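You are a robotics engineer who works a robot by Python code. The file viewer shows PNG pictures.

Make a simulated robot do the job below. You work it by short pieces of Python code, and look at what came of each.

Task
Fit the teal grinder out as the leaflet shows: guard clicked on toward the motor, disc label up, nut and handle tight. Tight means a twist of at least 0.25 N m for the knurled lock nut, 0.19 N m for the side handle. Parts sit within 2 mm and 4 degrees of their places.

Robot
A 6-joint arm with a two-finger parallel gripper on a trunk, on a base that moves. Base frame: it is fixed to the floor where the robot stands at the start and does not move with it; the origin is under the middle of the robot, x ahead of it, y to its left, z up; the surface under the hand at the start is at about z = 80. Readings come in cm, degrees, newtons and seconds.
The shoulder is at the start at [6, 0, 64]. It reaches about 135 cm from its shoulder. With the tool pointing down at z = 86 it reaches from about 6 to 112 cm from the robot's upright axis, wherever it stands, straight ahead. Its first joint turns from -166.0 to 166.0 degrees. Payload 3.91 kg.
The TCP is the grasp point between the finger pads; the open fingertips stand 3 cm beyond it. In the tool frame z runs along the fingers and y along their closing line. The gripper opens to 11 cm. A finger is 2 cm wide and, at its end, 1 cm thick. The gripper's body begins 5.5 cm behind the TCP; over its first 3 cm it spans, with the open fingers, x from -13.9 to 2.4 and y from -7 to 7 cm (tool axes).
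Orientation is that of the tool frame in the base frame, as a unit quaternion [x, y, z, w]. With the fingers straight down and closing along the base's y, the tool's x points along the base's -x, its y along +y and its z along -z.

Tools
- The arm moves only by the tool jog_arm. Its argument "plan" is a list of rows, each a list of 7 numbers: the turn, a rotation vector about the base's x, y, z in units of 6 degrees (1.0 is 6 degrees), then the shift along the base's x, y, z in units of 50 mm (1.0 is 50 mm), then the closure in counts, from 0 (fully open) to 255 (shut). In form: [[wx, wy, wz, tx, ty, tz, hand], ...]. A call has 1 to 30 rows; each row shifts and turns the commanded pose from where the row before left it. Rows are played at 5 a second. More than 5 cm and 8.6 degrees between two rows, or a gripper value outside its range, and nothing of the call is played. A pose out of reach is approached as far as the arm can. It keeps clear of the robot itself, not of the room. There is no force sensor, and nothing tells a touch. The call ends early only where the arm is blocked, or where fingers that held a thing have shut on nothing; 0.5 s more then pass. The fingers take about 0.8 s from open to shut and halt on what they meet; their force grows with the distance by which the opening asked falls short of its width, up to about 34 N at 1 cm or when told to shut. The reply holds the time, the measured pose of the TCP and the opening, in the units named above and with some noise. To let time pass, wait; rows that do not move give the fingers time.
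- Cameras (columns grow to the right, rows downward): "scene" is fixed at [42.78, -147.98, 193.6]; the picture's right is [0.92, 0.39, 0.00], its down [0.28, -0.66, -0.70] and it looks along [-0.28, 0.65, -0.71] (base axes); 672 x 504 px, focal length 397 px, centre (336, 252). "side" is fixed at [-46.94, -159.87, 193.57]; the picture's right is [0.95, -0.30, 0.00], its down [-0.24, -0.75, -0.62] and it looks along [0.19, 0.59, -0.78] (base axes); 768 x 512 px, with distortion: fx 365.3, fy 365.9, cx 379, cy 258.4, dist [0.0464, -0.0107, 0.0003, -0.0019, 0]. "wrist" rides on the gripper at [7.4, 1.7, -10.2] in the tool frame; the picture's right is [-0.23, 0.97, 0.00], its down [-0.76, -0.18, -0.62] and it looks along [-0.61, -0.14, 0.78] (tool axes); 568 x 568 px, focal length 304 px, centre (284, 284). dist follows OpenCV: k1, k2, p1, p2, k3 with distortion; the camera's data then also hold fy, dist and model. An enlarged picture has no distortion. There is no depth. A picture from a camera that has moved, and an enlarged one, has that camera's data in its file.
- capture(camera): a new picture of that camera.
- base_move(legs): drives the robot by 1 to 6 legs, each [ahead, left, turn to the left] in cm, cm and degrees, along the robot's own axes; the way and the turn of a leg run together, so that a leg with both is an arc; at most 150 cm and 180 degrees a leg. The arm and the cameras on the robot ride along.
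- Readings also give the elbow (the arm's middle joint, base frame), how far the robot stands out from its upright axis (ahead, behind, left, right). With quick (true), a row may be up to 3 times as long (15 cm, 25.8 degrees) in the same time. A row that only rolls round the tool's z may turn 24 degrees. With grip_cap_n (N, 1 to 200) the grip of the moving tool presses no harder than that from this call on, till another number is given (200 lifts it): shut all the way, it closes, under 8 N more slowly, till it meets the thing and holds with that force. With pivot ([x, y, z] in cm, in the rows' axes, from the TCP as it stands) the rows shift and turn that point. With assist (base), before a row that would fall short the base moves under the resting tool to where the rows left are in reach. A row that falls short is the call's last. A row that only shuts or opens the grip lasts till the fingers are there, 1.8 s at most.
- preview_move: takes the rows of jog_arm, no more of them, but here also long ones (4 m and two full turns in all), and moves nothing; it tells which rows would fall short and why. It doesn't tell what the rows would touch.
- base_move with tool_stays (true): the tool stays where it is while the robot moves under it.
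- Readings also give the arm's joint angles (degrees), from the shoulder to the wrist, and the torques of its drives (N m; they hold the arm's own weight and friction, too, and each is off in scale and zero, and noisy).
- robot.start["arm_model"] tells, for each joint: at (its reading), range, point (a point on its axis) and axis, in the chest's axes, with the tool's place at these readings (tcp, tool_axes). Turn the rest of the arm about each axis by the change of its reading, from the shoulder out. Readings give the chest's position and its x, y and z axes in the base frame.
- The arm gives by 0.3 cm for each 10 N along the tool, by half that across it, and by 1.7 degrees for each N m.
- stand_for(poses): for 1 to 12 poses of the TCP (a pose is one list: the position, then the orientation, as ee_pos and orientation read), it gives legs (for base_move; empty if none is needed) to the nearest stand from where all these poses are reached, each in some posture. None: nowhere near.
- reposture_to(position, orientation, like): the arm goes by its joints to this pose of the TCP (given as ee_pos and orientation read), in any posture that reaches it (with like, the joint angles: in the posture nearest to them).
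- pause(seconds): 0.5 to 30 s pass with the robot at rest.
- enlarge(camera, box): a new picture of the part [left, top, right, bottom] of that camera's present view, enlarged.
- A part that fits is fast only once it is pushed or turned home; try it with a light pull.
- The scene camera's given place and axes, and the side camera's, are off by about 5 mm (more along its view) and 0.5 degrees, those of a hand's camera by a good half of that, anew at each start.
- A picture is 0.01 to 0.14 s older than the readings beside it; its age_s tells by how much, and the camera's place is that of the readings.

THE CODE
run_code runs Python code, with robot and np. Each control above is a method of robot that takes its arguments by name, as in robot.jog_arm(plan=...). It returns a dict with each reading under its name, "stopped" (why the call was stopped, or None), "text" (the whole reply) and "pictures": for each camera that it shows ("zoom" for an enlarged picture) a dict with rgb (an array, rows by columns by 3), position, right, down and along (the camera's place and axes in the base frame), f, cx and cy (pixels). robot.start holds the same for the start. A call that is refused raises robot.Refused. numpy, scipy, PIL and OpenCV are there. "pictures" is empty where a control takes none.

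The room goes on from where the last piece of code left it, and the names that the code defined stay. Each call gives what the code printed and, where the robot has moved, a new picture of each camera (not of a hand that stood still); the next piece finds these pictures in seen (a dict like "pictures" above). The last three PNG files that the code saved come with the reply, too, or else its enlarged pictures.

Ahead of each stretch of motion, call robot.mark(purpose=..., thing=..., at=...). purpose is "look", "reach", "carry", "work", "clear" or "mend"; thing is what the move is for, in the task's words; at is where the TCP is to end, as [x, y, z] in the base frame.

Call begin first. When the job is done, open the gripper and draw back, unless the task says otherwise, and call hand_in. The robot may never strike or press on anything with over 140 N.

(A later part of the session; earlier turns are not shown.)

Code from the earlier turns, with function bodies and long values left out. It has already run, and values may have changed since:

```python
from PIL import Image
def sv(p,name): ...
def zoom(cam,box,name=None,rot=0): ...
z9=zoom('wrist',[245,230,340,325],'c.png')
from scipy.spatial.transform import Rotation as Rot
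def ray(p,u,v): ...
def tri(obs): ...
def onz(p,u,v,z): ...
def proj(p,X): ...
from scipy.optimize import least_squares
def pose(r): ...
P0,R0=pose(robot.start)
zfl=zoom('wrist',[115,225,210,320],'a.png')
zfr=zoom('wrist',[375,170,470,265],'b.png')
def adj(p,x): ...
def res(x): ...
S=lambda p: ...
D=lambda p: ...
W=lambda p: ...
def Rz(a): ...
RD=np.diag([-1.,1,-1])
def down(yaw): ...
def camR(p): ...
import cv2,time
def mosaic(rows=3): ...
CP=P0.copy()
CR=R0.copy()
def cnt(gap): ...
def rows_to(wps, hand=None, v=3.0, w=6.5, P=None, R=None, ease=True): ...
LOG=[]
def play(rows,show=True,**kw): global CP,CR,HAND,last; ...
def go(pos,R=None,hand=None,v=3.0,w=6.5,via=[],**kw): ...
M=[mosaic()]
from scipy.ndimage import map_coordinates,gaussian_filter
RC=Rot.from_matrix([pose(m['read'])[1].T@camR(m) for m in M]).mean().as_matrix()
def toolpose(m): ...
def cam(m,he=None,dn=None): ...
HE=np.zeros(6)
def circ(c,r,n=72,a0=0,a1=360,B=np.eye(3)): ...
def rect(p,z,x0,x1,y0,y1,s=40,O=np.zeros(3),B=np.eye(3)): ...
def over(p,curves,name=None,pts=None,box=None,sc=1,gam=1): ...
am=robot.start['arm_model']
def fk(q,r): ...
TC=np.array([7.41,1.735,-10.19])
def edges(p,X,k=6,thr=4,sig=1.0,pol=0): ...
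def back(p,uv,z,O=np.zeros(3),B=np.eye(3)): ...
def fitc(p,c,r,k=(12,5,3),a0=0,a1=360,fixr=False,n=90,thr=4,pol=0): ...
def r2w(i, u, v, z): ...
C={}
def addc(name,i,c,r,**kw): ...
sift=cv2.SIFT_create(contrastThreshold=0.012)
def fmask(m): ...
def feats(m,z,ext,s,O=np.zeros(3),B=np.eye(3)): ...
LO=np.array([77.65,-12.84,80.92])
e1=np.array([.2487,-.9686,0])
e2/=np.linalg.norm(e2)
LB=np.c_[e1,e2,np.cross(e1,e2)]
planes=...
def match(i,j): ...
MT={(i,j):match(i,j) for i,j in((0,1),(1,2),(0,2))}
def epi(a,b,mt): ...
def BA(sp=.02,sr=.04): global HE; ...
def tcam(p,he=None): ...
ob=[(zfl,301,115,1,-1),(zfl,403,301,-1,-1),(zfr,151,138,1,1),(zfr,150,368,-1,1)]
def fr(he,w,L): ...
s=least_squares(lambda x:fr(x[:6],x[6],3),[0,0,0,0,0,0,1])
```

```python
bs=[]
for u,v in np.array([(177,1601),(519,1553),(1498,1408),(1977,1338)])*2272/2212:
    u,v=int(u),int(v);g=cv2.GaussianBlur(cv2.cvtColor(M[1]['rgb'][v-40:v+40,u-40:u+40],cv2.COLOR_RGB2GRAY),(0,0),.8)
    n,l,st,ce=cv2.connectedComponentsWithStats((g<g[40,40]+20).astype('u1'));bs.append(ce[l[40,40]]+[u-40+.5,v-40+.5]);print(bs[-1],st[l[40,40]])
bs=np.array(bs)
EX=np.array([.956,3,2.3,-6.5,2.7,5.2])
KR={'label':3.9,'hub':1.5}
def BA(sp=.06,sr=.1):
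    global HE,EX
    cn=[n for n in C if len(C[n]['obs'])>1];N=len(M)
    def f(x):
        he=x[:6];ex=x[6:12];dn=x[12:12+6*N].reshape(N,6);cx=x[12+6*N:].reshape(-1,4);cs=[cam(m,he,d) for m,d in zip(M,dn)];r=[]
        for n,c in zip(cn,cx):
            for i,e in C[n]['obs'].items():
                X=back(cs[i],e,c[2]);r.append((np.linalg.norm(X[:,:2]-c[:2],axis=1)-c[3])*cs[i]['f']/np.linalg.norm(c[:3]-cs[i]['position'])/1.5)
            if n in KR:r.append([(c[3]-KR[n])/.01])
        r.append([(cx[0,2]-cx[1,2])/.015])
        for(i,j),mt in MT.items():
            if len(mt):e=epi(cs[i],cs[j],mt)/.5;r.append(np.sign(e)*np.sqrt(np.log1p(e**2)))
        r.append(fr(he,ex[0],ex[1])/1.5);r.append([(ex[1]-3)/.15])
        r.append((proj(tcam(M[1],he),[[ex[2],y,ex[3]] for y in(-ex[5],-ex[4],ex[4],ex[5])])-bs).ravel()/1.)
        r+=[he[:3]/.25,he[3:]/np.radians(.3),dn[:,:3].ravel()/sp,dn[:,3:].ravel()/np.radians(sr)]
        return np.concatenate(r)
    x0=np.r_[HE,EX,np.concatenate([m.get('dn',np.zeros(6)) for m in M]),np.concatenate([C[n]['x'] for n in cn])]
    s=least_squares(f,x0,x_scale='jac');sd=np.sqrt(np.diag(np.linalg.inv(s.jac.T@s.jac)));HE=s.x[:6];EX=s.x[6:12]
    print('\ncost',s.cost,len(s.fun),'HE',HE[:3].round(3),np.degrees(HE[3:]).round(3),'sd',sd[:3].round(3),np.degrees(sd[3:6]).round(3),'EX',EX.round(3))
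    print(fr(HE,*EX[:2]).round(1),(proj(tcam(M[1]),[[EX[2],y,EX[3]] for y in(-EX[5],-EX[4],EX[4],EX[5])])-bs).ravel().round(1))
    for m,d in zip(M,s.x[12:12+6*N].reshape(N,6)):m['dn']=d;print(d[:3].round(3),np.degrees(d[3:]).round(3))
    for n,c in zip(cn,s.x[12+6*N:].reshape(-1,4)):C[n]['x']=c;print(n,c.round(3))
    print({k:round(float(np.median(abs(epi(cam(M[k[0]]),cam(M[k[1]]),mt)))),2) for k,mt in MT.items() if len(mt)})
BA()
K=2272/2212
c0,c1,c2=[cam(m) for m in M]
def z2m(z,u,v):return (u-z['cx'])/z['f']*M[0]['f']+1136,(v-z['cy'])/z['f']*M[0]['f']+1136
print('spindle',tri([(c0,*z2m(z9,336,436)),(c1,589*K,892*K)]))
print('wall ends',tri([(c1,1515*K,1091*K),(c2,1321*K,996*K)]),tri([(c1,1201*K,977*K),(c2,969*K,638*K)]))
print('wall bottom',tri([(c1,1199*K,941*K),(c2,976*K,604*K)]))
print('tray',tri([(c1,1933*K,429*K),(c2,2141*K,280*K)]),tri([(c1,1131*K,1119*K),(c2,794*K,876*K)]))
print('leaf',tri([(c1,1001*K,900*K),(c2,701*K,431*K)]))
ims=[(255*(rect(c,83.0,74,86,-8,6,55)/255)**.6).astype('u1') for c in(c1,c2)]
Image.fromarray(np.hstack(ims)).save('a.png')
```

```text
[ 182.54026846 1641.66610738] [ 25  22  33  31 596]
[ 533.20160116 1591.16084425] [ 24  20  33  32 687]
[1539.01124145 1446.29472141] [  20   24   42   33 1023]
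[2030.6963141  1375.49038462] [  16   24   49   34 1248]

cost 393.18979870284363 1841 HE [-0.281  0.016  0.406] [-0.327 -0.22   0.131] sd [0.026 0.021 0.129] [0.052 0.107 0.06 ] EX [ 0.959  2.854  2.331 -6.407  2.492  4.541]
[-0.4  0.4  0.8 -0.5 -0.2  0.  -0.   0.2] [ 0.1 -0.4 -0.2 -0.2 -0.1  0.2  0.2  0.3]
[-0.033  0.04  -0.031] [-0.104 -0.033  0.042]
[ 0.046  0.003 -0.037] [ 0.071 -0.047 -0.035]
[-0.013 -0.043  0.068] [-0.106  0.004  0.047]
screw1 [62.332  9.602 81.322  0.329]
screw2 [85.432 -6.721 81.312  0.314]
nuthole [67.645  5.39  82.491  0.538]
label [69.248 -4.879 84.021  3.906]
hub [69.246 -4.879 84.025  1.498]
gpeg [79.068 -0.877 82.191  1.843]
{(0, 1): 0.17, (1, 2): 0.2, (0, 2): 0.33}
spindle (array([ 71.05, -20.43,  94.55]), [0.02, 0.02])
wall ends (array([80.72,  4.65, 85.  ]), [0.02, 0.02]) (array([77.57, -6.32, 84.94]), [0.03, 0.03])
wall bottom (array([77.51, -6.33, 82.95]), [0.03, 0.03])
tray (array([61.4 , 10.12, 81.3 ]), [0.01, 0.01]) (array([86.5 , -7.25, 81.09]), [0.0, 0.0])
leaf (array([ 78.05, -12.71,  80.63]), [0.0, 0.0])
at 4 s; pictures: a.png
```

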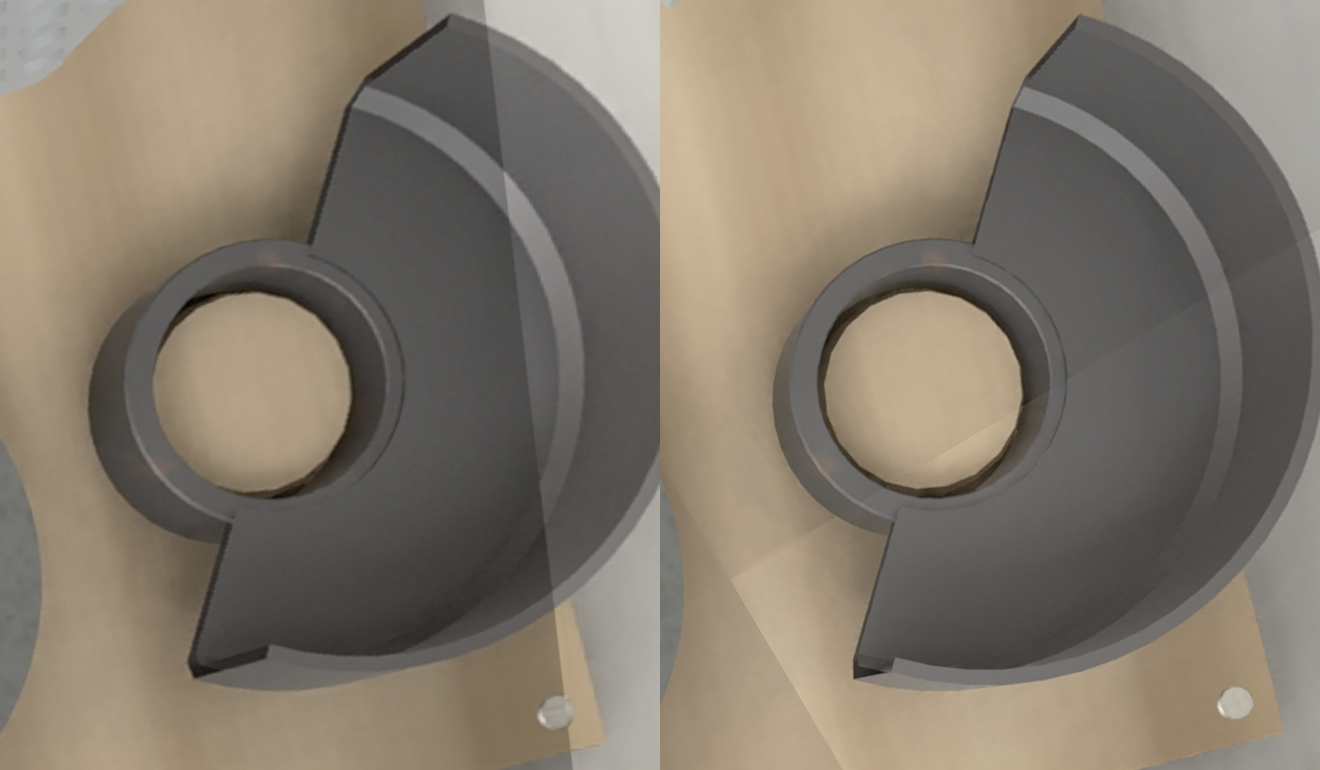

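```python
def fitm(cs,c,r,arcs,k=(10,5,3),thr=2,fixz=False,fixr=False,n=90,pol=0):
    x=np.r_[c,r].astype(float)
    for kk in k:
        E=[np.vstack([edges(p,circ(x[:3],x[3],n,a0,a1),kk,thr,pol=pol) for a0,a1 in (a if isinstance(a,list) else [a])]) for p,a in zip(cs,arcs)];x0=x.copy()
        def f(x):return np.concatenate([(np.linalg.norm(back(p,e,x[2])[:,:2]-x[:2],axis=1)-x[3])*p['f']/np.linalg.norm(x[:3]-p['position']) for p,e in zip(cs,E)])
        free=np.array([1,1,not fixz,not fixr],bool)
        def g(y):
            z=x0.copy();z[free]=y;return f(z)
        s=least_squares(g,x[free],loss='cauchy',f_scale=.7);x[free]=s.x
    print(x.round(3),'inl',(abs(s.fun)<1).sum(),len(s.fun));return x
gw=fitm([c1,c2],[79.14,-.83,84.97],5.7,[(-50,70),(-60,70)])
gr=fitm([c1,c2],[79.14,-.83,82.7],2.5,[(130,240),(80,240)],k=(6,3))
fl=fitm([c0,c1,c2],[69.8,-.1,82.2],1.6,[(70,140),(30,140),(10,140)],k=(12,6,3))
nut=fitm([c0,c1,c2],[67.645,5.39,82.5],2,[(-30,120),(20,140),(30,190)])
sp=fitm([c0,c1],[71.05,-20.43,94.55],.4,[(0,360),(0,360)],k=(4,3))
ims=[rect(c,92.2,66,76,-25.5,-15.5,60) for c in(c0,c1)]
Image.fromarray(np.hstack(ims)).save('a.png')
over(c2,[circ(gw[:3],gw[3]),circ(gr[:3],gr[3]),circ([*gr[:2],81.25],gr[3]),circ(fl[:3],fl[3]),circ(nut[:3],nut[3])],'b.png',box=(880,300,2000,1150),gam=.7);
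```

```text
[79.074 -0.872 85.166  5.694] inl 174 174
[79.193 -0.818 82.53   2.676] inl 118 141
[7.0129e+01 2.9000e-02 8.2092e+01 1.5680e+00] inl 270 270
[67.652  5.396 82.495  1.967] inl 258 263
[ 71.043 -20.418  94.636   0.404] inl 135 160
at 4 s; pictures: a.png, b.png
```

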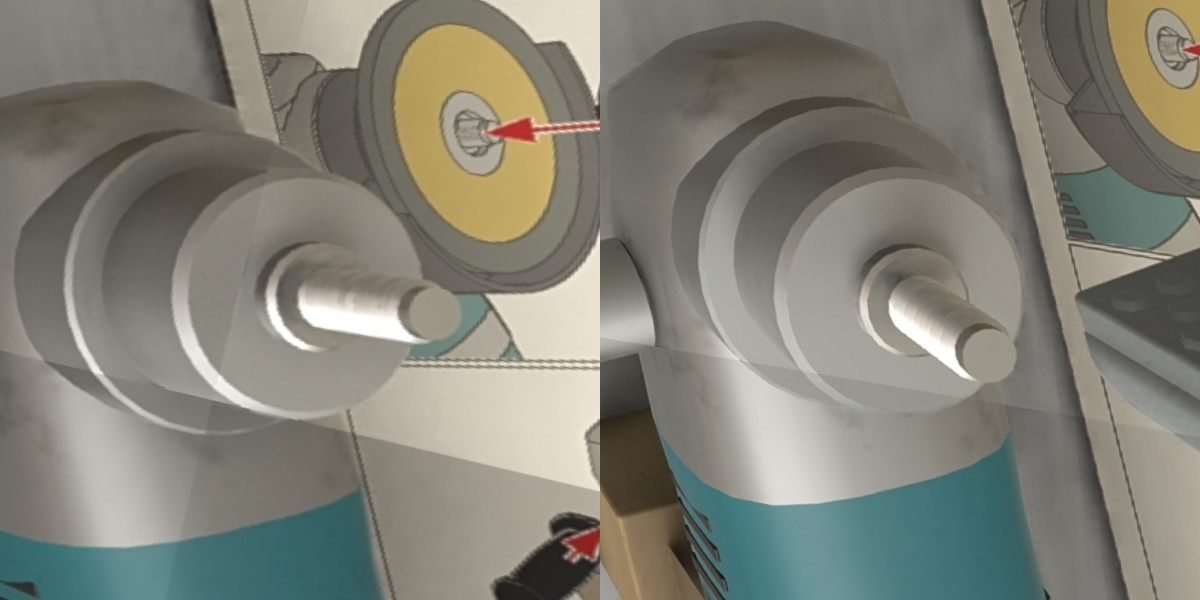

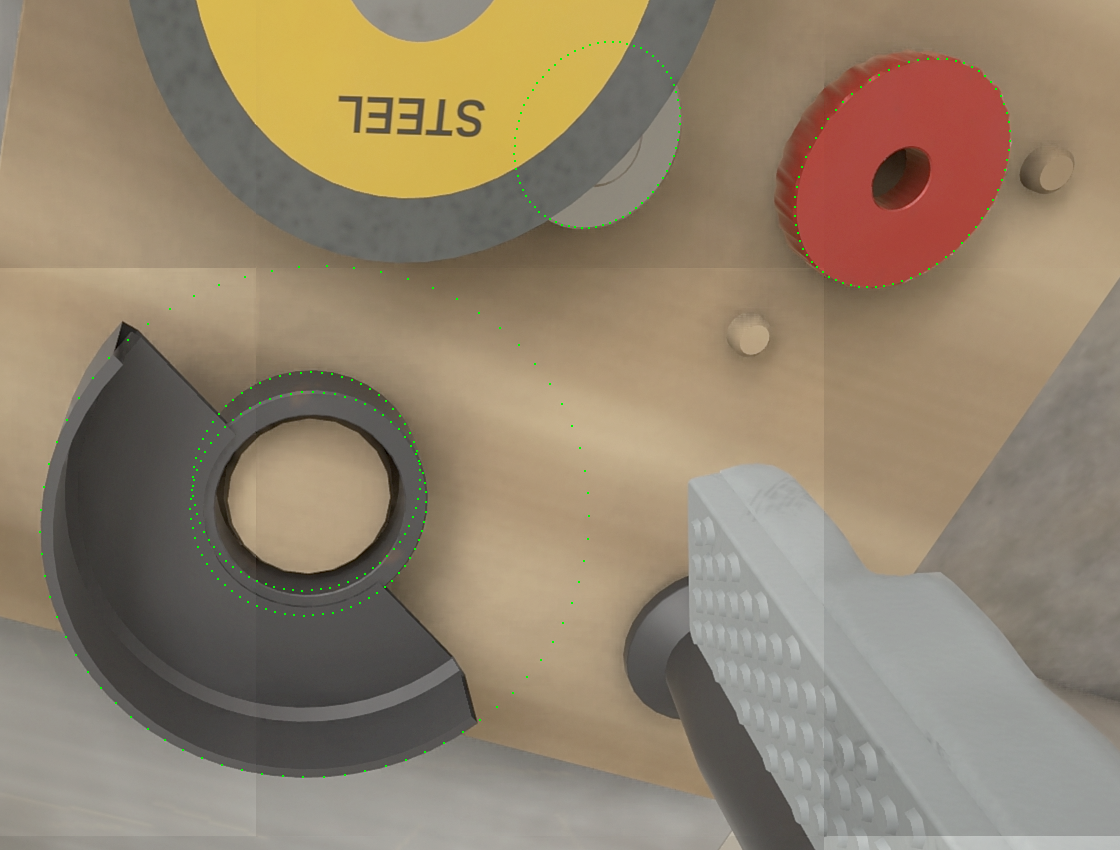

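```python
nk=fitm([c0,c1],[71.05,-20.42,92.2],1.88,[(130,270),(90,230)],k=(4,3))
sh=fitm([c0,c1],[71.05,-20.42,90.4],2.42,[(130,240),(90,200)],k=(5,3))
st=fitm([c0,c1],[71.05,-20.42,92.45],.78,[(130,240),(90,220)],k=(4,3))
over(c1,[circ(x[:3],x[3]) for x in(nk,sh,st,sp)],'a.png',box=(480,540,900,980),sc=2)
# blocks' corners and leaflet/tray edges for direction
Image.fromarray(M[0]['rgb'][900:1450,560:1400]).resize((1680,1100),Image.BICUBIC).save('b.png')
Image.fromarray(M[1]['rgb'][500:1050,0:840]).resize((1680,1100),Image.BICUBIC).save('c.png')
a=back(c1,np.array([(1047,550),(1933,429)])*K,81.25);d=a[1]-a[0];print('tray dir',np.degrees(np.arctan2(d[1],d[0])))
```

```text
[ 71.039 -20.405  92.252   1.944] inl 137 138
[ 70.76  -20.36   90.762   2.563] inl 63 82
[ 70.933 -20.276  92.615   0.763] inl 109 171
tray dir 103.93269769230696
at 4 s; pictures: a.png, b.png, c.png
```

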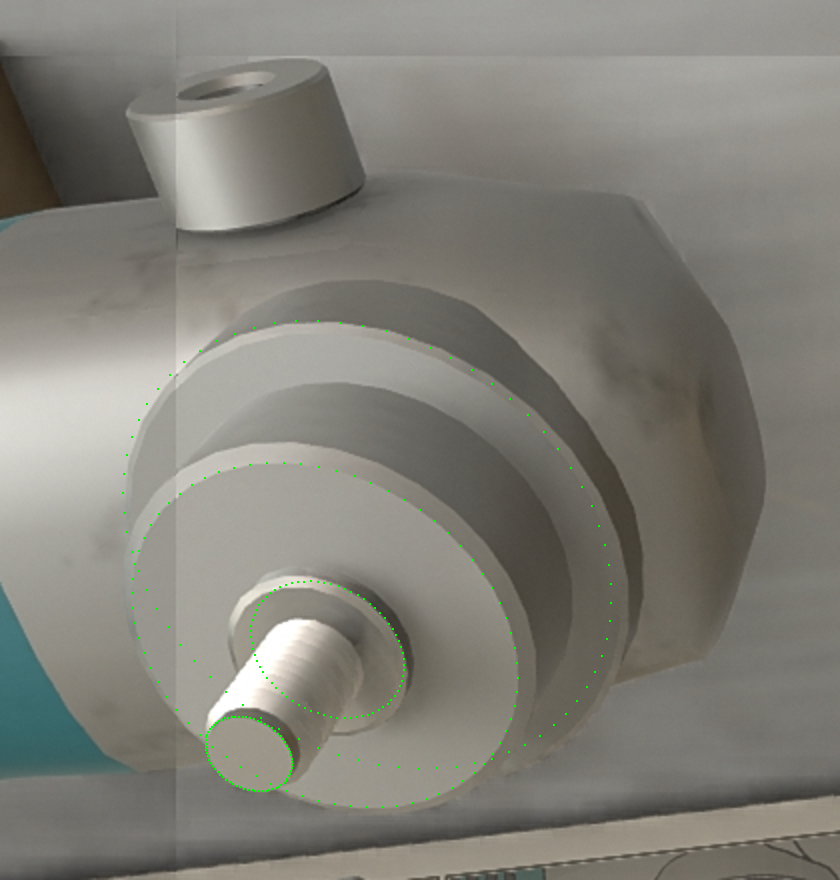

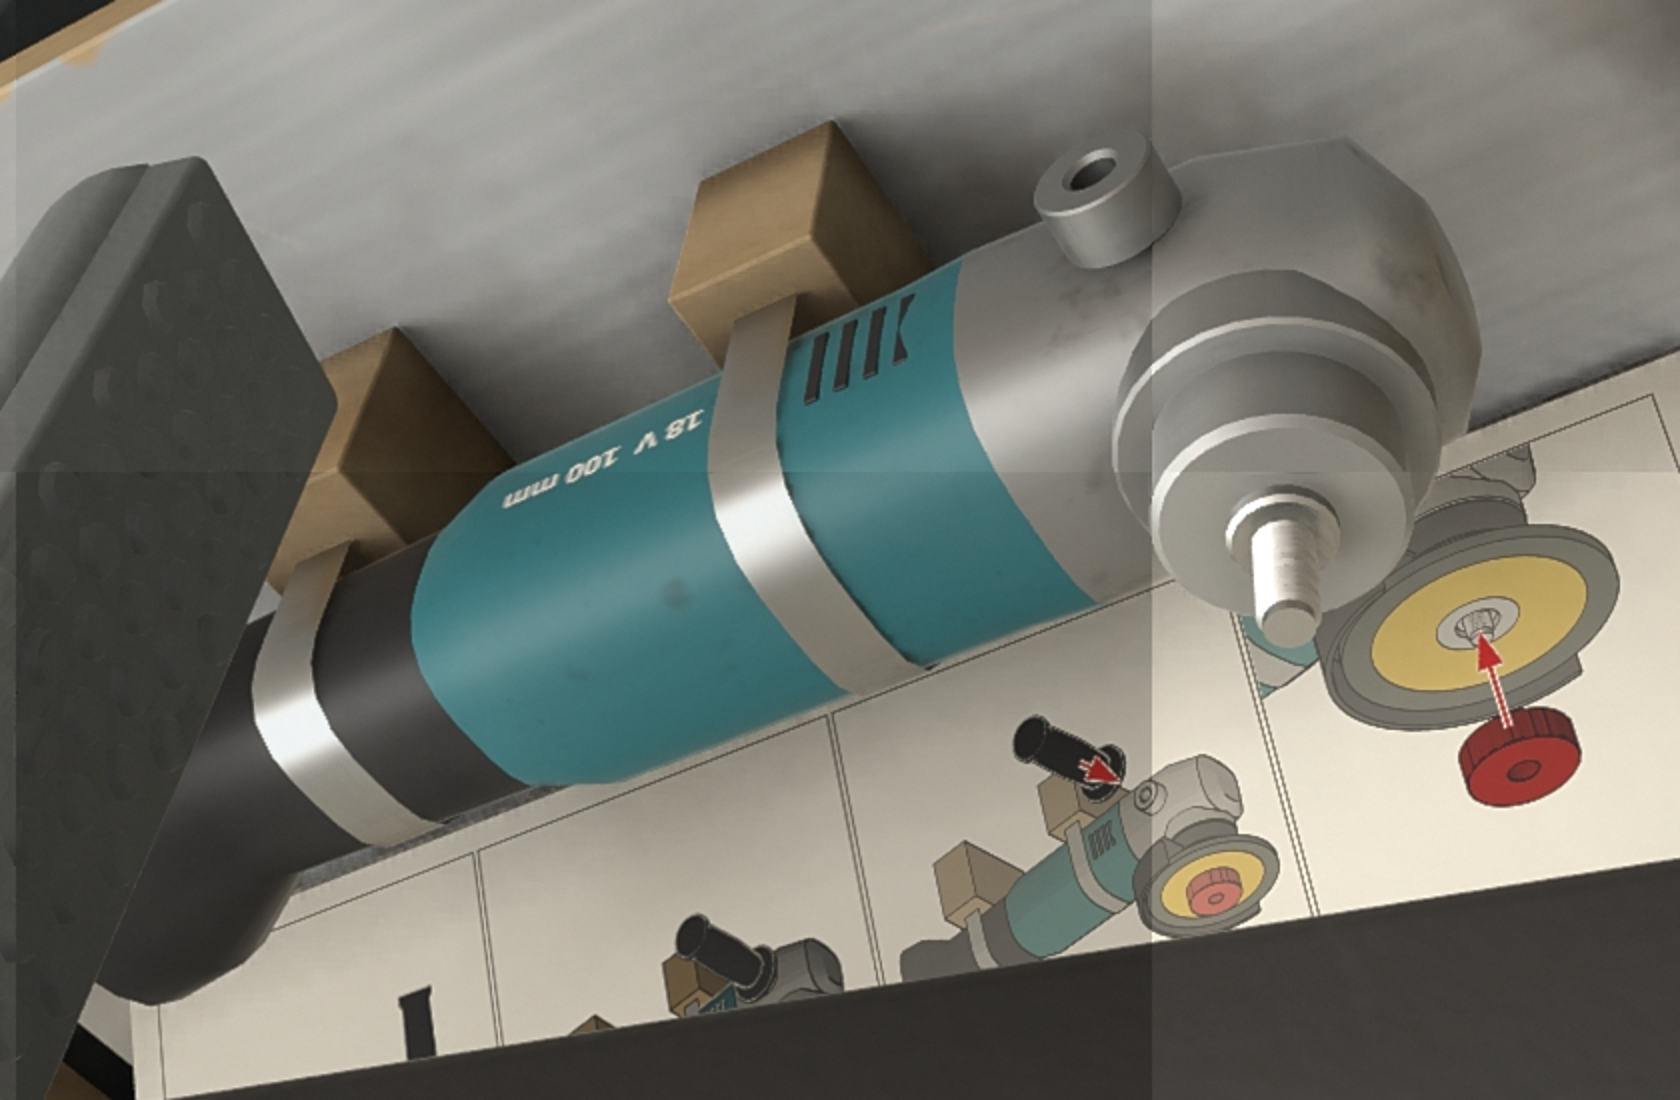

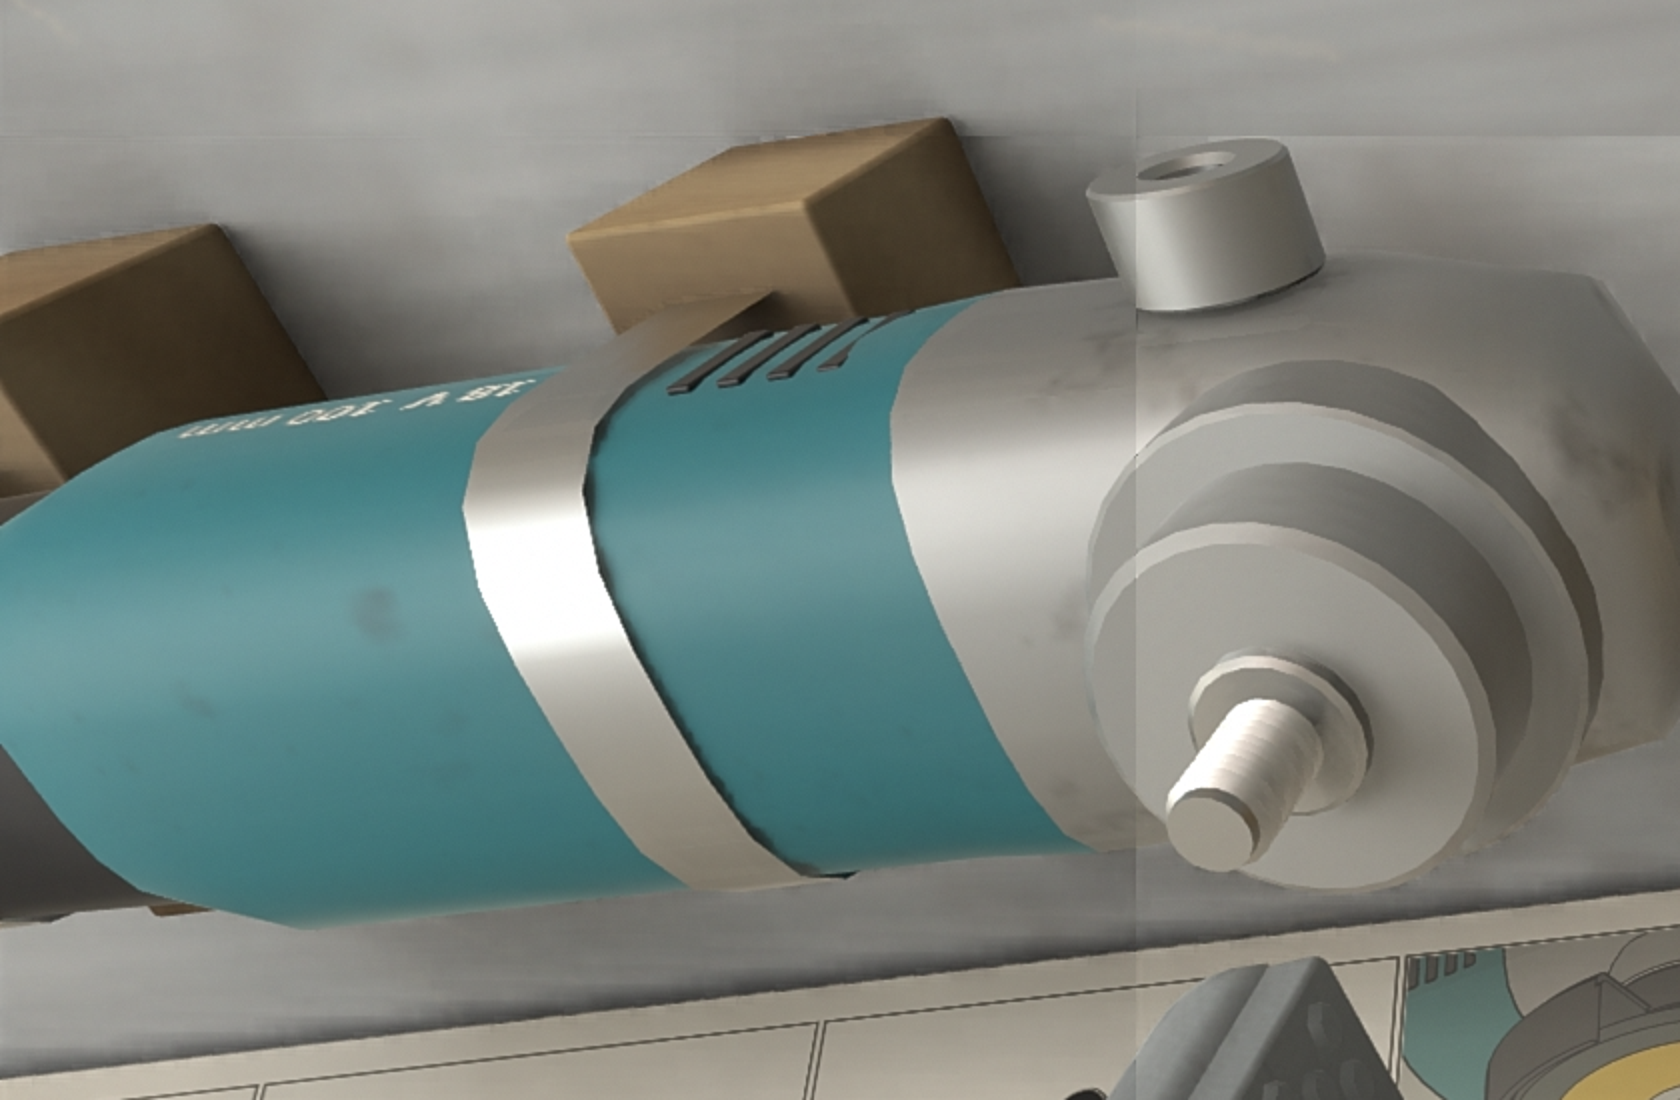

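```python
A=lambda u,v:(c0,560+u/2,900+v/2);Bq=lambda u,v:(c1,u/2,500+v/2)
b1=tri([A(833,120),Bq(946,117)]);b2=tri([A(396,326),Bq(216,224)]);print(b1,b2)
d=b1[0]-b2[0];print(np.degrees(np.arctan2(d[1],d[0])))
for f,a,b in((A,(833,120),(396,326)),(Bq,(946,117),(216,224)),(Bq,(300,929),(1096,850)),(A,(620,782),(1093,601)),(A,(510,469),(963,260))):
    d=onz(*f(*a),80.05)-onz(*f(*b),80.05);print(np.degrees(np.arctan2(d[1],d[0]))%180)
print('boss',tri([A(1093,172),Bq(1187,166)]))
# seat height: bottom edge of the neck, on the neck's axis
def zfit(c,u,v,cen,r):
    s=least_squares(lambda z:np.linalg.norm(onz(c,u,v,z[0])[:2]-cen)-r,[91]);return s.x[0].round(2)
SP=np.array([71.04,-20.41])
for r_ in(2.0,2.05,2.1):print(r_,'seat',zfit(*Bq(1310,463),SP,r_),zfit(*A(1285,352),SP,r_),'chamf',zfit(*Bq(1245,522),SP,r_),zfit(*A(1285,413),SP,r_))
for r_ in(.75,.8,.85):print(r_,'step',zfit(*Bq(1265,669),SP,r_),zfit(*A(1283,504),SP,r_))
print('thread foot',zfit(*Bq(1270,699),SP,.5),zfit(*A(1283,520),SP,.5))
a=back(c2,np.array([(1321,996),(969,638)])*K,85.0);d=a[0]-a[1];print('guard',a,np.degrees(np.arctan2(d[1],d[0]))-90)
```

```text
(array([ 68.97, -28.39,  80.03]), [0.0, 0.0]) (array([ 71.6 , -38.81,  79.96]), [0.01, 0.01])
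104.16554990493646
104.00555100578029
104.13584249900744
102.8264127125675
103.43654800280468
104.86668897817415
boss (array([ 67.12, -22.57,  87.06]), [0.01, 0.01])
2.0 seat 90.21 90.35 chamf 91.84 91.95
2.05 seat 90.34 90.42 chamf 91.97 92.01
2.1 seat 90.46 90.49 chamf 92.09 92.08
0.75 step 90.72 90.81
0.8 step 90.62 90.75
0.85 step 90.53 90.69
thread foot 91.4 91.51
guard [[80.71974522  4.67061507 85.        ]
 [77.54484278 -6.30222611 85.        ]] -16.137370342641276
at 4 s; pictures: none, as the robot has not moved
```

```python
def now():
    p=robot.capture(camera='wrist')['pictures']['wrist'];P,R=toolpose(p)
    print('cam-tool',P.round(2),'d',(P-CP).round(2),'drot',np.degrees(Rot.from_matrix(R@CR.T).as_rotvec()).round(2));return P,R
offs=[cam(M[0])['tool'][0]-P0]+[cam(M[i+1])['tool'][0]-LOG[i][0] for i in range(2)];print(offs)
CP=CP+np.mean(offs[1:],0)
G=np.array([79.07,-.87])+1.575*np.array([np.cos(np.radians(-40)),np.sin(np.radians(-40))])
robot.mark(purpose='reach',thing='guard',at=[*map(float,G),84.45])
r=go([*G,84.45],down(50),via=[([G[0]-.5,G[1]-.3,93],down(49.5)),([*G,90],down(50))],v=2.2)
now();M.append(mosaic());sv(M[-1],'m.png')
zoom('scene',[530,195,590,240],'a.png');zoom('side',[490,90,535,120],'b.png');
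```

```text
[array([-0.17345796,  0.09966592, -0.16981474]), array([-0.19077207,  0.14230206, -0.10626281]), array([-0.27089601,  0.06332125, -0.05367309])]
t 6.5 pos [80.26 -1.9  84.45] err [-0.02 -0.02  0.  ] rot err [ 0.1  -0.21  0.05] gap 10.3 stop None 
  q [1.4, 15.9, 0.0, 94.1, 0.1, 69.6, -51.6] tq [0.25, -44.4, 1.56, -19.55, 0.41, -0.02, -0.1]
cam-tool [80.05 -1.8  84.43] d [-0.23  0.08 -0.02] drot [ 0.13 -0.13  0.21]
at 7 s; pictures: scene, wrist, side, a.png, b.png
```

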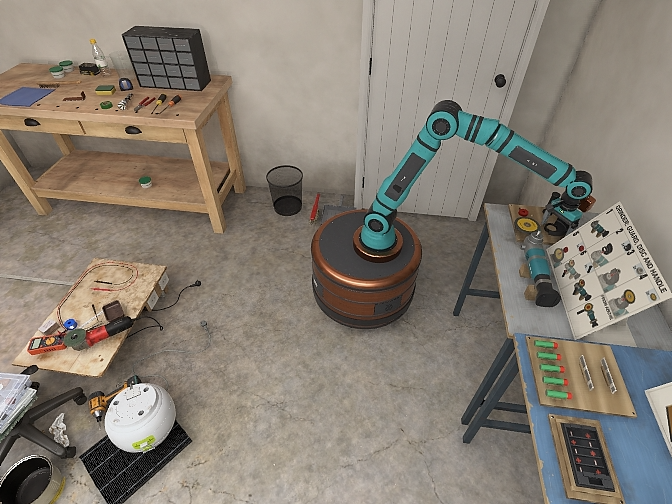

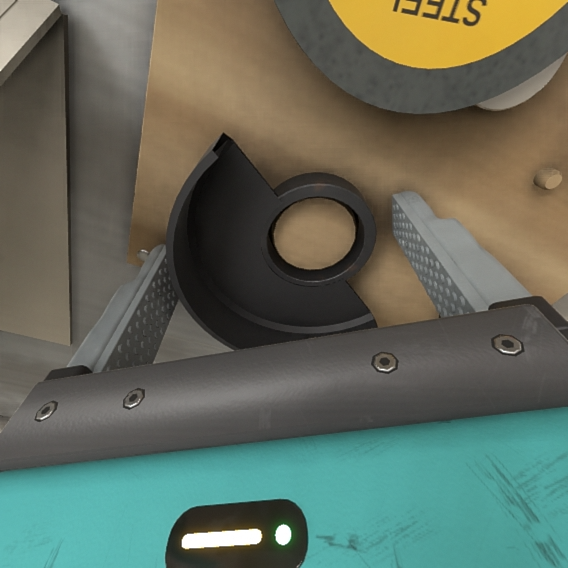

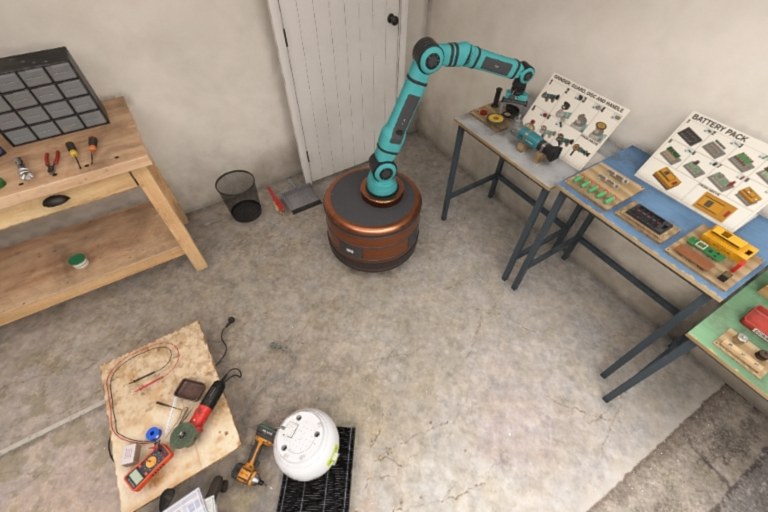

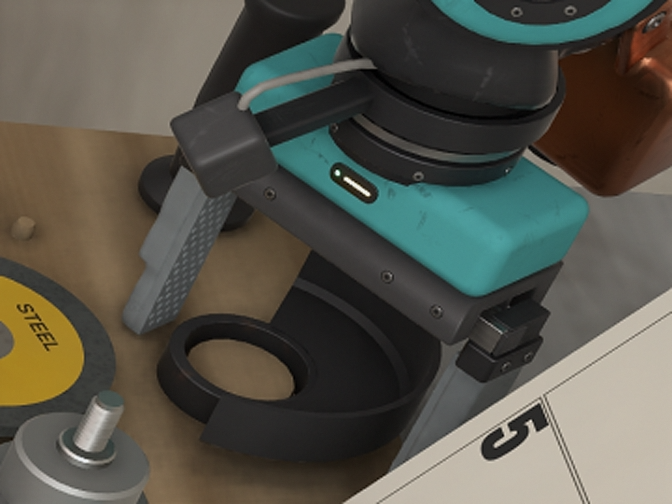

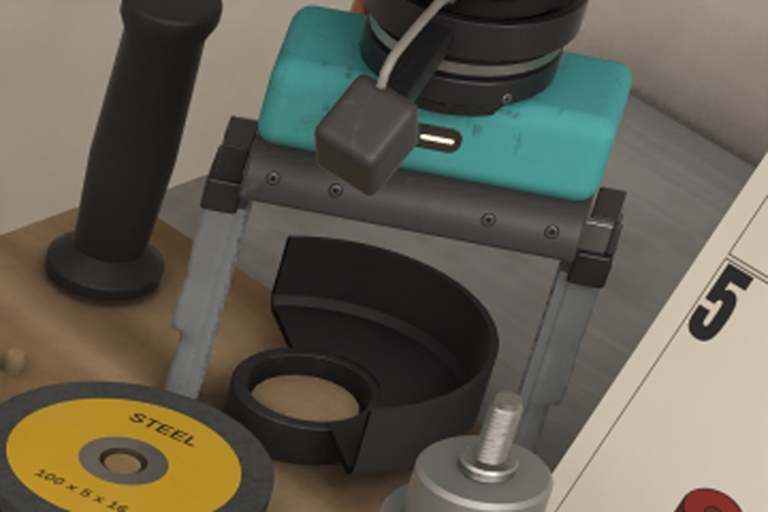

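```python
c3=cam(M[3])
addc('gpeg',3,C['gpeg']['x'][:3],1.843,k=(20,8,3),pol=-1)
addc('label',3,C['label']['x'][:3],3.9,a0=-20,a1=100,k=(25,8,3),fixr=True)
for i in(1,2):MT[(i,3)]=match(i,3)
BA()
c3=cam(M[3]);P,R=c3['tool'];print(P,P-CP,R.T@(np.array([79.07,-.87,81.25])-P))
over(c3,[circ(gw[:3],gw[3]),circ([79.07,-.87,82.65],2.55),circ([79.07,-.87,82.65],2.15),circ([79.07,-.87,81.25],2.55),circ(C['gpeg']['x'][:3],1.843)],'a.png',box=(600,480,1700,1450),gam=.6,pts=C['gpeg']['obs'][3]);
```

```text
gpeg 3 [78.98 -0.85 82.19] 1.975 22
label 3 [69.05 -4.85 84.02] 3.9 72
1 3 36; 1 3 0; 2 3 29; 2 3 0; 
cost 709.9353892363463 2006 HE [-0.285 -0.01   0.401] [-0.396 -0.192  0.074] sd [0.023 0.019 0.129] [0.049 0.095 0.056] EX [ 0.959  2.856  2.364 -6.434  2.472  4.506]
[-0.4  0.1  0.7 -0.6  0.   0.2 -0.1  0.3] [-0.3  0.1  0.3 -0.   0.2 -0.  -0.2 -0. ]
[-0.033  0.036 -0.051] [-0.079 -0.12  -0.087]
[-0.002 -0.04  -0.012] [ 0.134 -0.193 -0.144]
[-0.056 -0.081  0.152] [-0.128  0.044 -0.079]
[ 0.091  0.085 -0.089] [-0.068  0.239  0.348]
screw1 [62.319  9.481 81.585  0.328]
screw2 [85.251 -6.778 81.582  0.307]
nuthole [67.6    5.293 82.73   0.535]
label [69.2   -4.914 84.174  3.891]
hub [69.182 -4.925 84.246  1.491]
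gpeg [78.863 -1.023 82.611  1.847]
{(0, 1): 0.16, (1, 2): 0.24, (0, 2): 0.35, (1, 3): 4.34, (2, 3): 6.38}
[80.13998384 -1.71829715 84.34540385] [-0.13653616  0.16409334 -0.10459615] [0.02350537 1.3585099  3.09837003]
at 7 s; pictures: a.png
```

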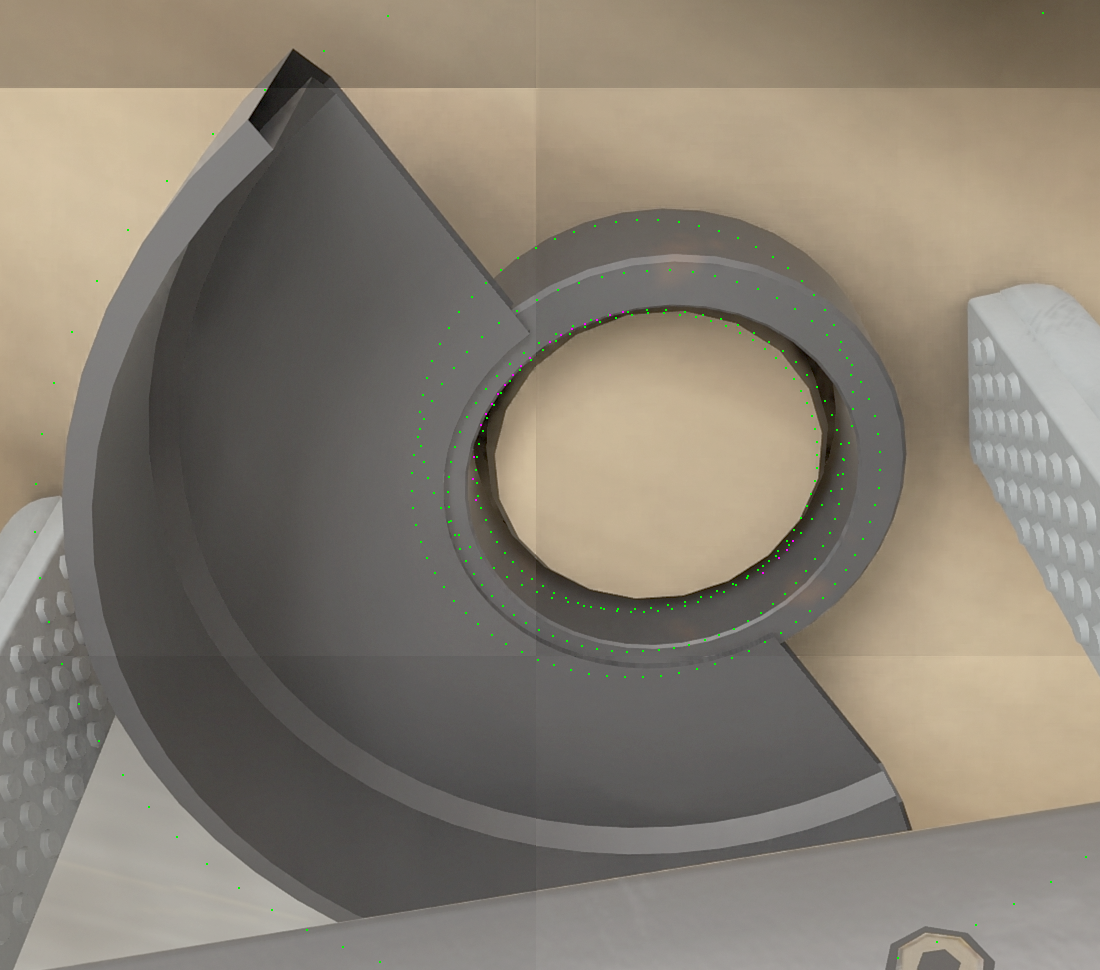

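```python
c3=cam(M[3]);e=np.array([(495,460),(822,445),(645,598),(545,563),(770,548),(520,385)])+[600,480]
X=back(c3,e,82.19);s=least_squares(lambda x:np.linalg.norm(X[:,:2]-x[:2],axis=1)-x[2],[79,-1,1.8]);print(s.x)
addc('gpeg',3,[*s.x[:2],82.19],s.x[2],k=(4,3),thr=8)
BA()
c0,c1,c2,c3=[cam(m) for m in M];P,R=c3['tool'];gp=C['gpeg']['x']
gw=fitm([c1,c2,c3],[*gp[:2],gp[2]+2.95],5.7,[(-50,70),(-60,70),(-70,-10)])
gr=fitm([c2,c3],[*gp[:2],gp[2]+.45],2.55,[(130,240),[(80,240),(-60,60)]],k=(6,3))
print(P,P-CP,R.T@(np.array([*gw[:2],C['screw1']['x'][2]-.07])-P))
over(c3,[circ(gw[:3],gw[3]),circ(gr[:3],gr[3]),circ(gr[:3],2.15),circ([*gr[:2],C['screw1']['x'][2]-.07],2.6),circ(gp[:3],gp[3])],'a.png',box=(600,480,1700,1450),gam=.6);
```

```text
[78.85220763 -0.83586382  1.81318972]
gpeg 3 [78.86 -0.82 82.19] 1.809 87

cost 526.3661830996756 2071 HE [-0.305  0.004  0.393] [-0.355 -0.103  0.096] sd [0.022 0.019 0.129] [0.048 0.089 0.056] EX [ 0.958  2.858  2.329 -6.421  2.483  4.526]
[-0.3  0.1  0.7 -0.6 -0.1  0.2 -0.   0.4] [-0.1 -0.3  0.  -0.2  0.1  0.1  0.   0.3]
[-0.052  0.04  -0.028] [-0.136 -0.043  0.081]
[ 0.013  0.023 -0.048] [ 0.057 -0.023 -0.011]
[-0.076 -0.019  0.029] [-0.073  0.038  0.066]
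[ 0.115 -0.043  0.048] [ 0.003  0.007 -0.027]
screw1 [62.221  9.604 81.308  0.329]
screw2 [85.306 -6.699 81.295  0.314]
nuthole [67.54   5.396 82.473  0.538]
label [69.152 -4.871 84.013  3.903]
hub [69.154 -4.868 84.009  1.497]
gpeg [78.968 -0.855 82.145  1.839]
{(0, 1): 0.16, (1, 2): 0.2, (0, 2): 0.32, (1, 3): 2.69, (2, 3): 0.54}
[78.967 -0.859 85.129  5.691] inl 252 254
[79.005 -0.769 82.371  2.614] inl 119 150
[80.16359667 -1.84710657 84.48198136] [-0.11292333  0.03528392  0.03198136] [0.01724513 1.55218633 3.24348672]
at 7 s; pictures: a.png
```

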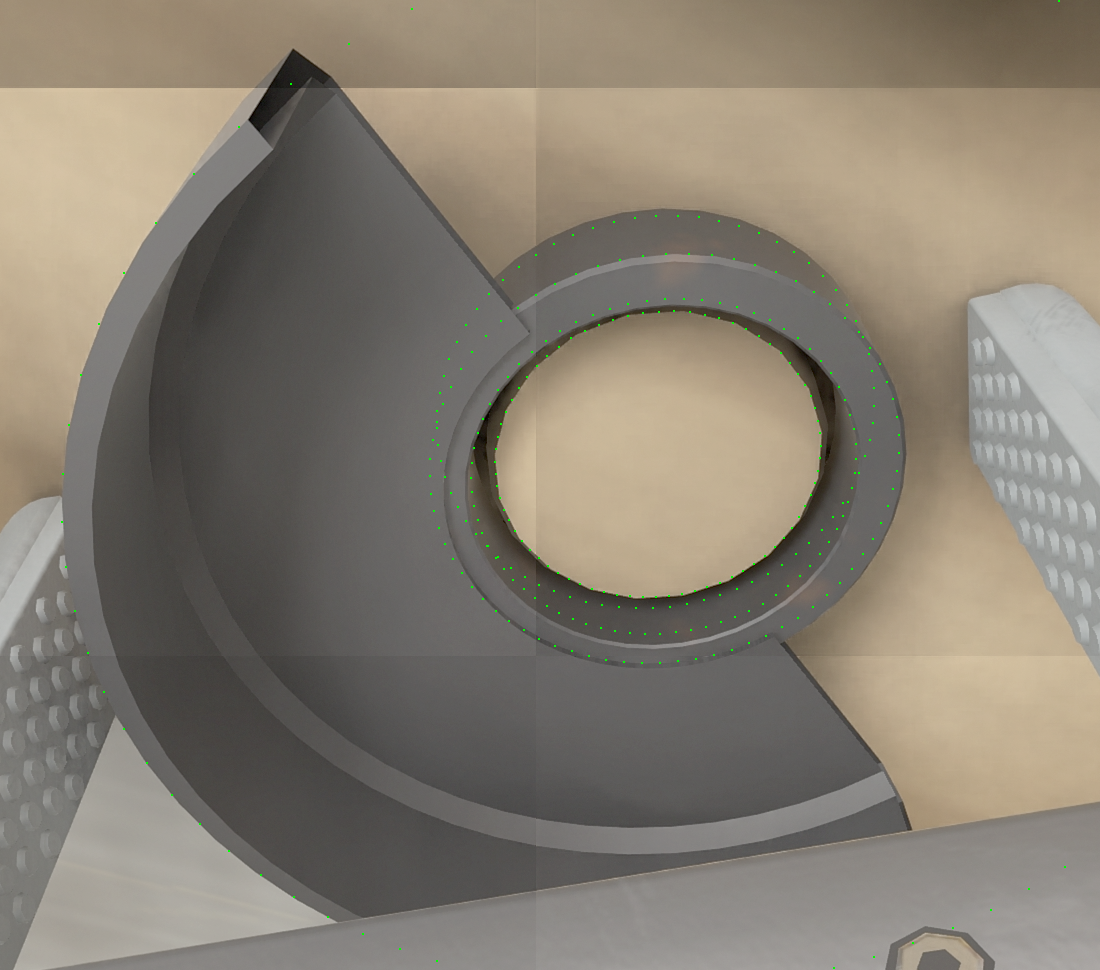

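```python
def grip(h,**kw):return play([[0,0,0,0,0,0,float(h)]],**kw)
CP=CP+np.array([-.11,.035,.03])
r=grip(255,grip_cap_n=34);now();mg=mosaic()
tg=tcam(mg)
def guardcurves(c):  # tool frame; c = centre of ring bottom
    c=np.array(c);return [circ(c,2.65),circ(c-[0,0,1.3],2.6),circ(c-[0,0,1.3],2.15),circ(c-[0,0,3.89],5.69,120)]
over(tg,guardcurves([.017,1.552,3.243]),'a.png',box=(600,480,1700,1450),gam=.6);
```

```text
t 7.5 pos [80.27 -1.9  84.47] err [ 0.1  -0.05 -0.01] rot err [0.21 0.1  0.16] gap 8.31 stop None 
  q [1.5, 16.0, 0.0, 94.0, 0.2, 69.8, -51.6] tq [0.95, -45.13, 1.87, -19.26, 0.59, 0.36, 0.0]
cam-tool [80.2  -1.8  84.52] d [0.03 0.04 0.04] drot [0.25 0.09 0.11]
at 8 s; pictures: scene, wrist, side, a.png
```

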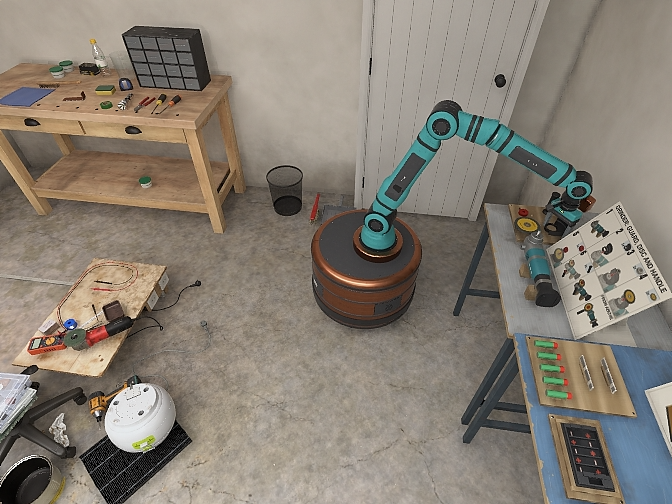

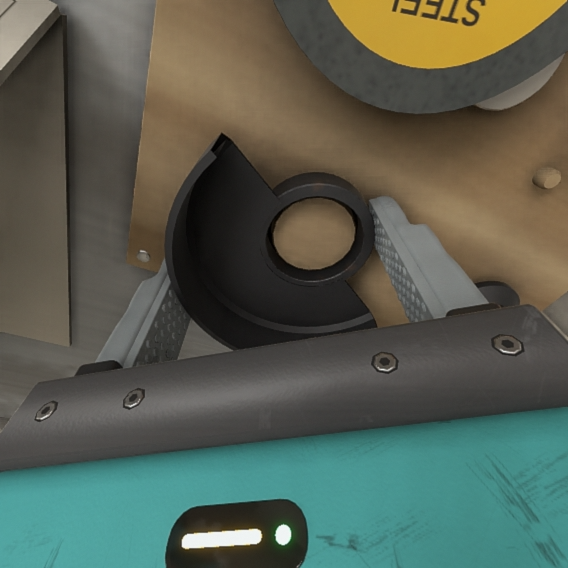

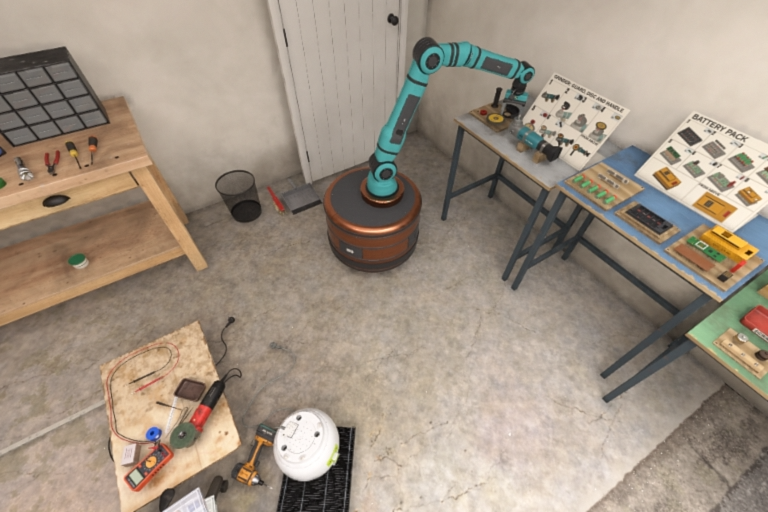

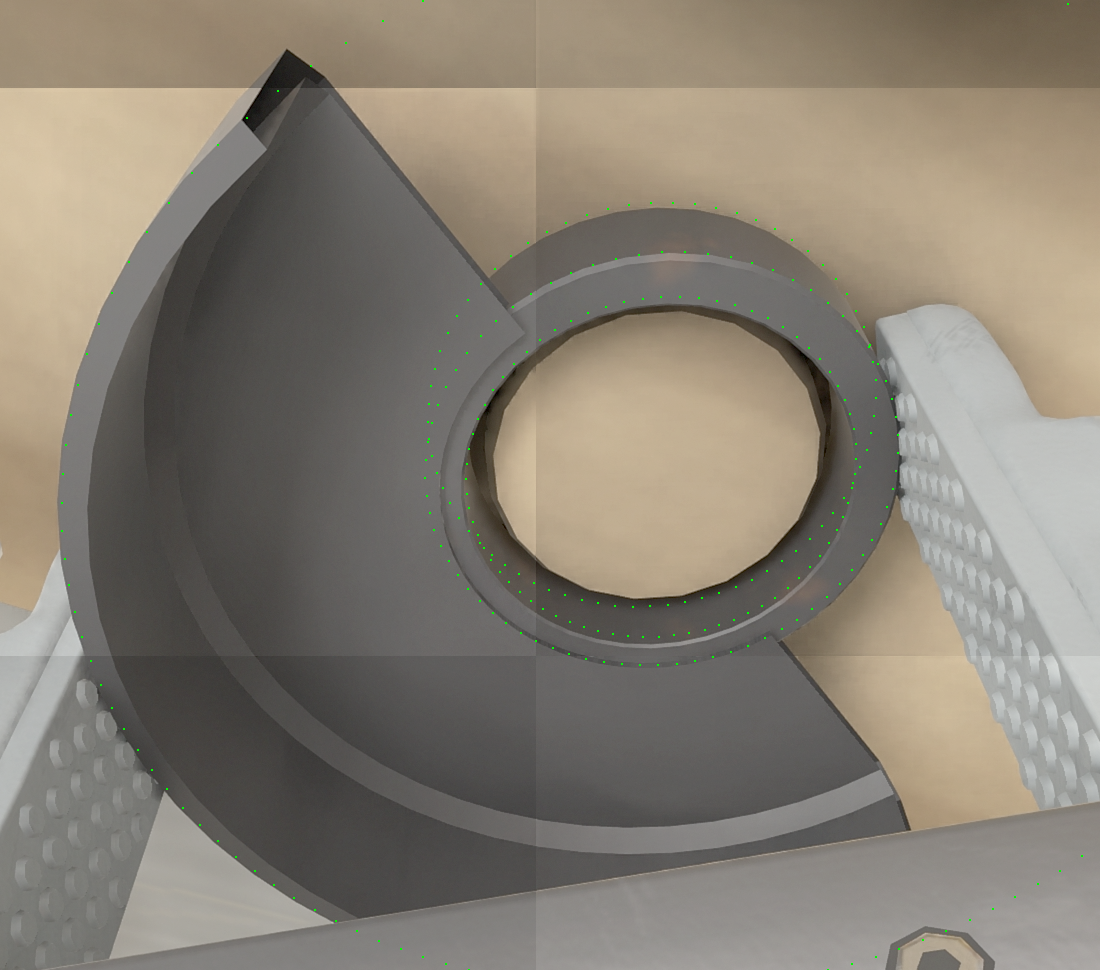

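```python
nk=fitm([c0,c1],[70.95,-20.41,92.25],1.944,[(130,270),(90,230)],k=(4,3));SP=nk[:2].copy()
Rg=down(-9.8);T=np.array([*SP,0])-Rg@np.array([.02,1.51,0])
robot.mark(purpose='carry',thing='guard',at=[float(T[0]),float(T[1]),93.7])
r=go(T+[0,0,96.3],Rg,via=[(CP+[0,0,2.5],down(50)),(CP+[-.5,-.5,7],down(46)),([77,-6.5,96.5],down(28)),([73.5,-14.5,99.8],down(6)),(T+[.3,1,99.6],down(-8.5)),(T+[0,0,98.5],Rg)],v=2.4)
now();M.append(mosaic());sv(M[-1],'m.png');c4=cam(M[4])
over(c4,[circ(nk[:3],nk[3]),circ([*SP,94.62],.4)],'a.png',box=(600,480,1700,1450),gam=.6);
zoom('scene',[510,215,566,257],'b.png');zoom('side',[495,108,540,138],'c.png');
```

```text
[ 70.992 -20.389  92.226   1.946] inl 137 138
t 11.7 pos [ 70.89 -21.96  96.36] err [ 0.14 -0.08  0.06] rot err [ 0.11 -0.01  0.16] gap 8.31 stop None 
  q [18.8, 8.4, 0.0, 91.4, 0.1, 79.8, -9.0] tq [0.46, -37.59, 1.54, -20.81, 0.37, 0.09, 0.01]
cam-tool [ 70.81 -21.98  96.33] d [ 0.05 -0.1   0.03] drot [ 0.09 -0.09  0.07]
at 12 s; pictures: scene, wrist, side, a.png, b.png, c.png
```

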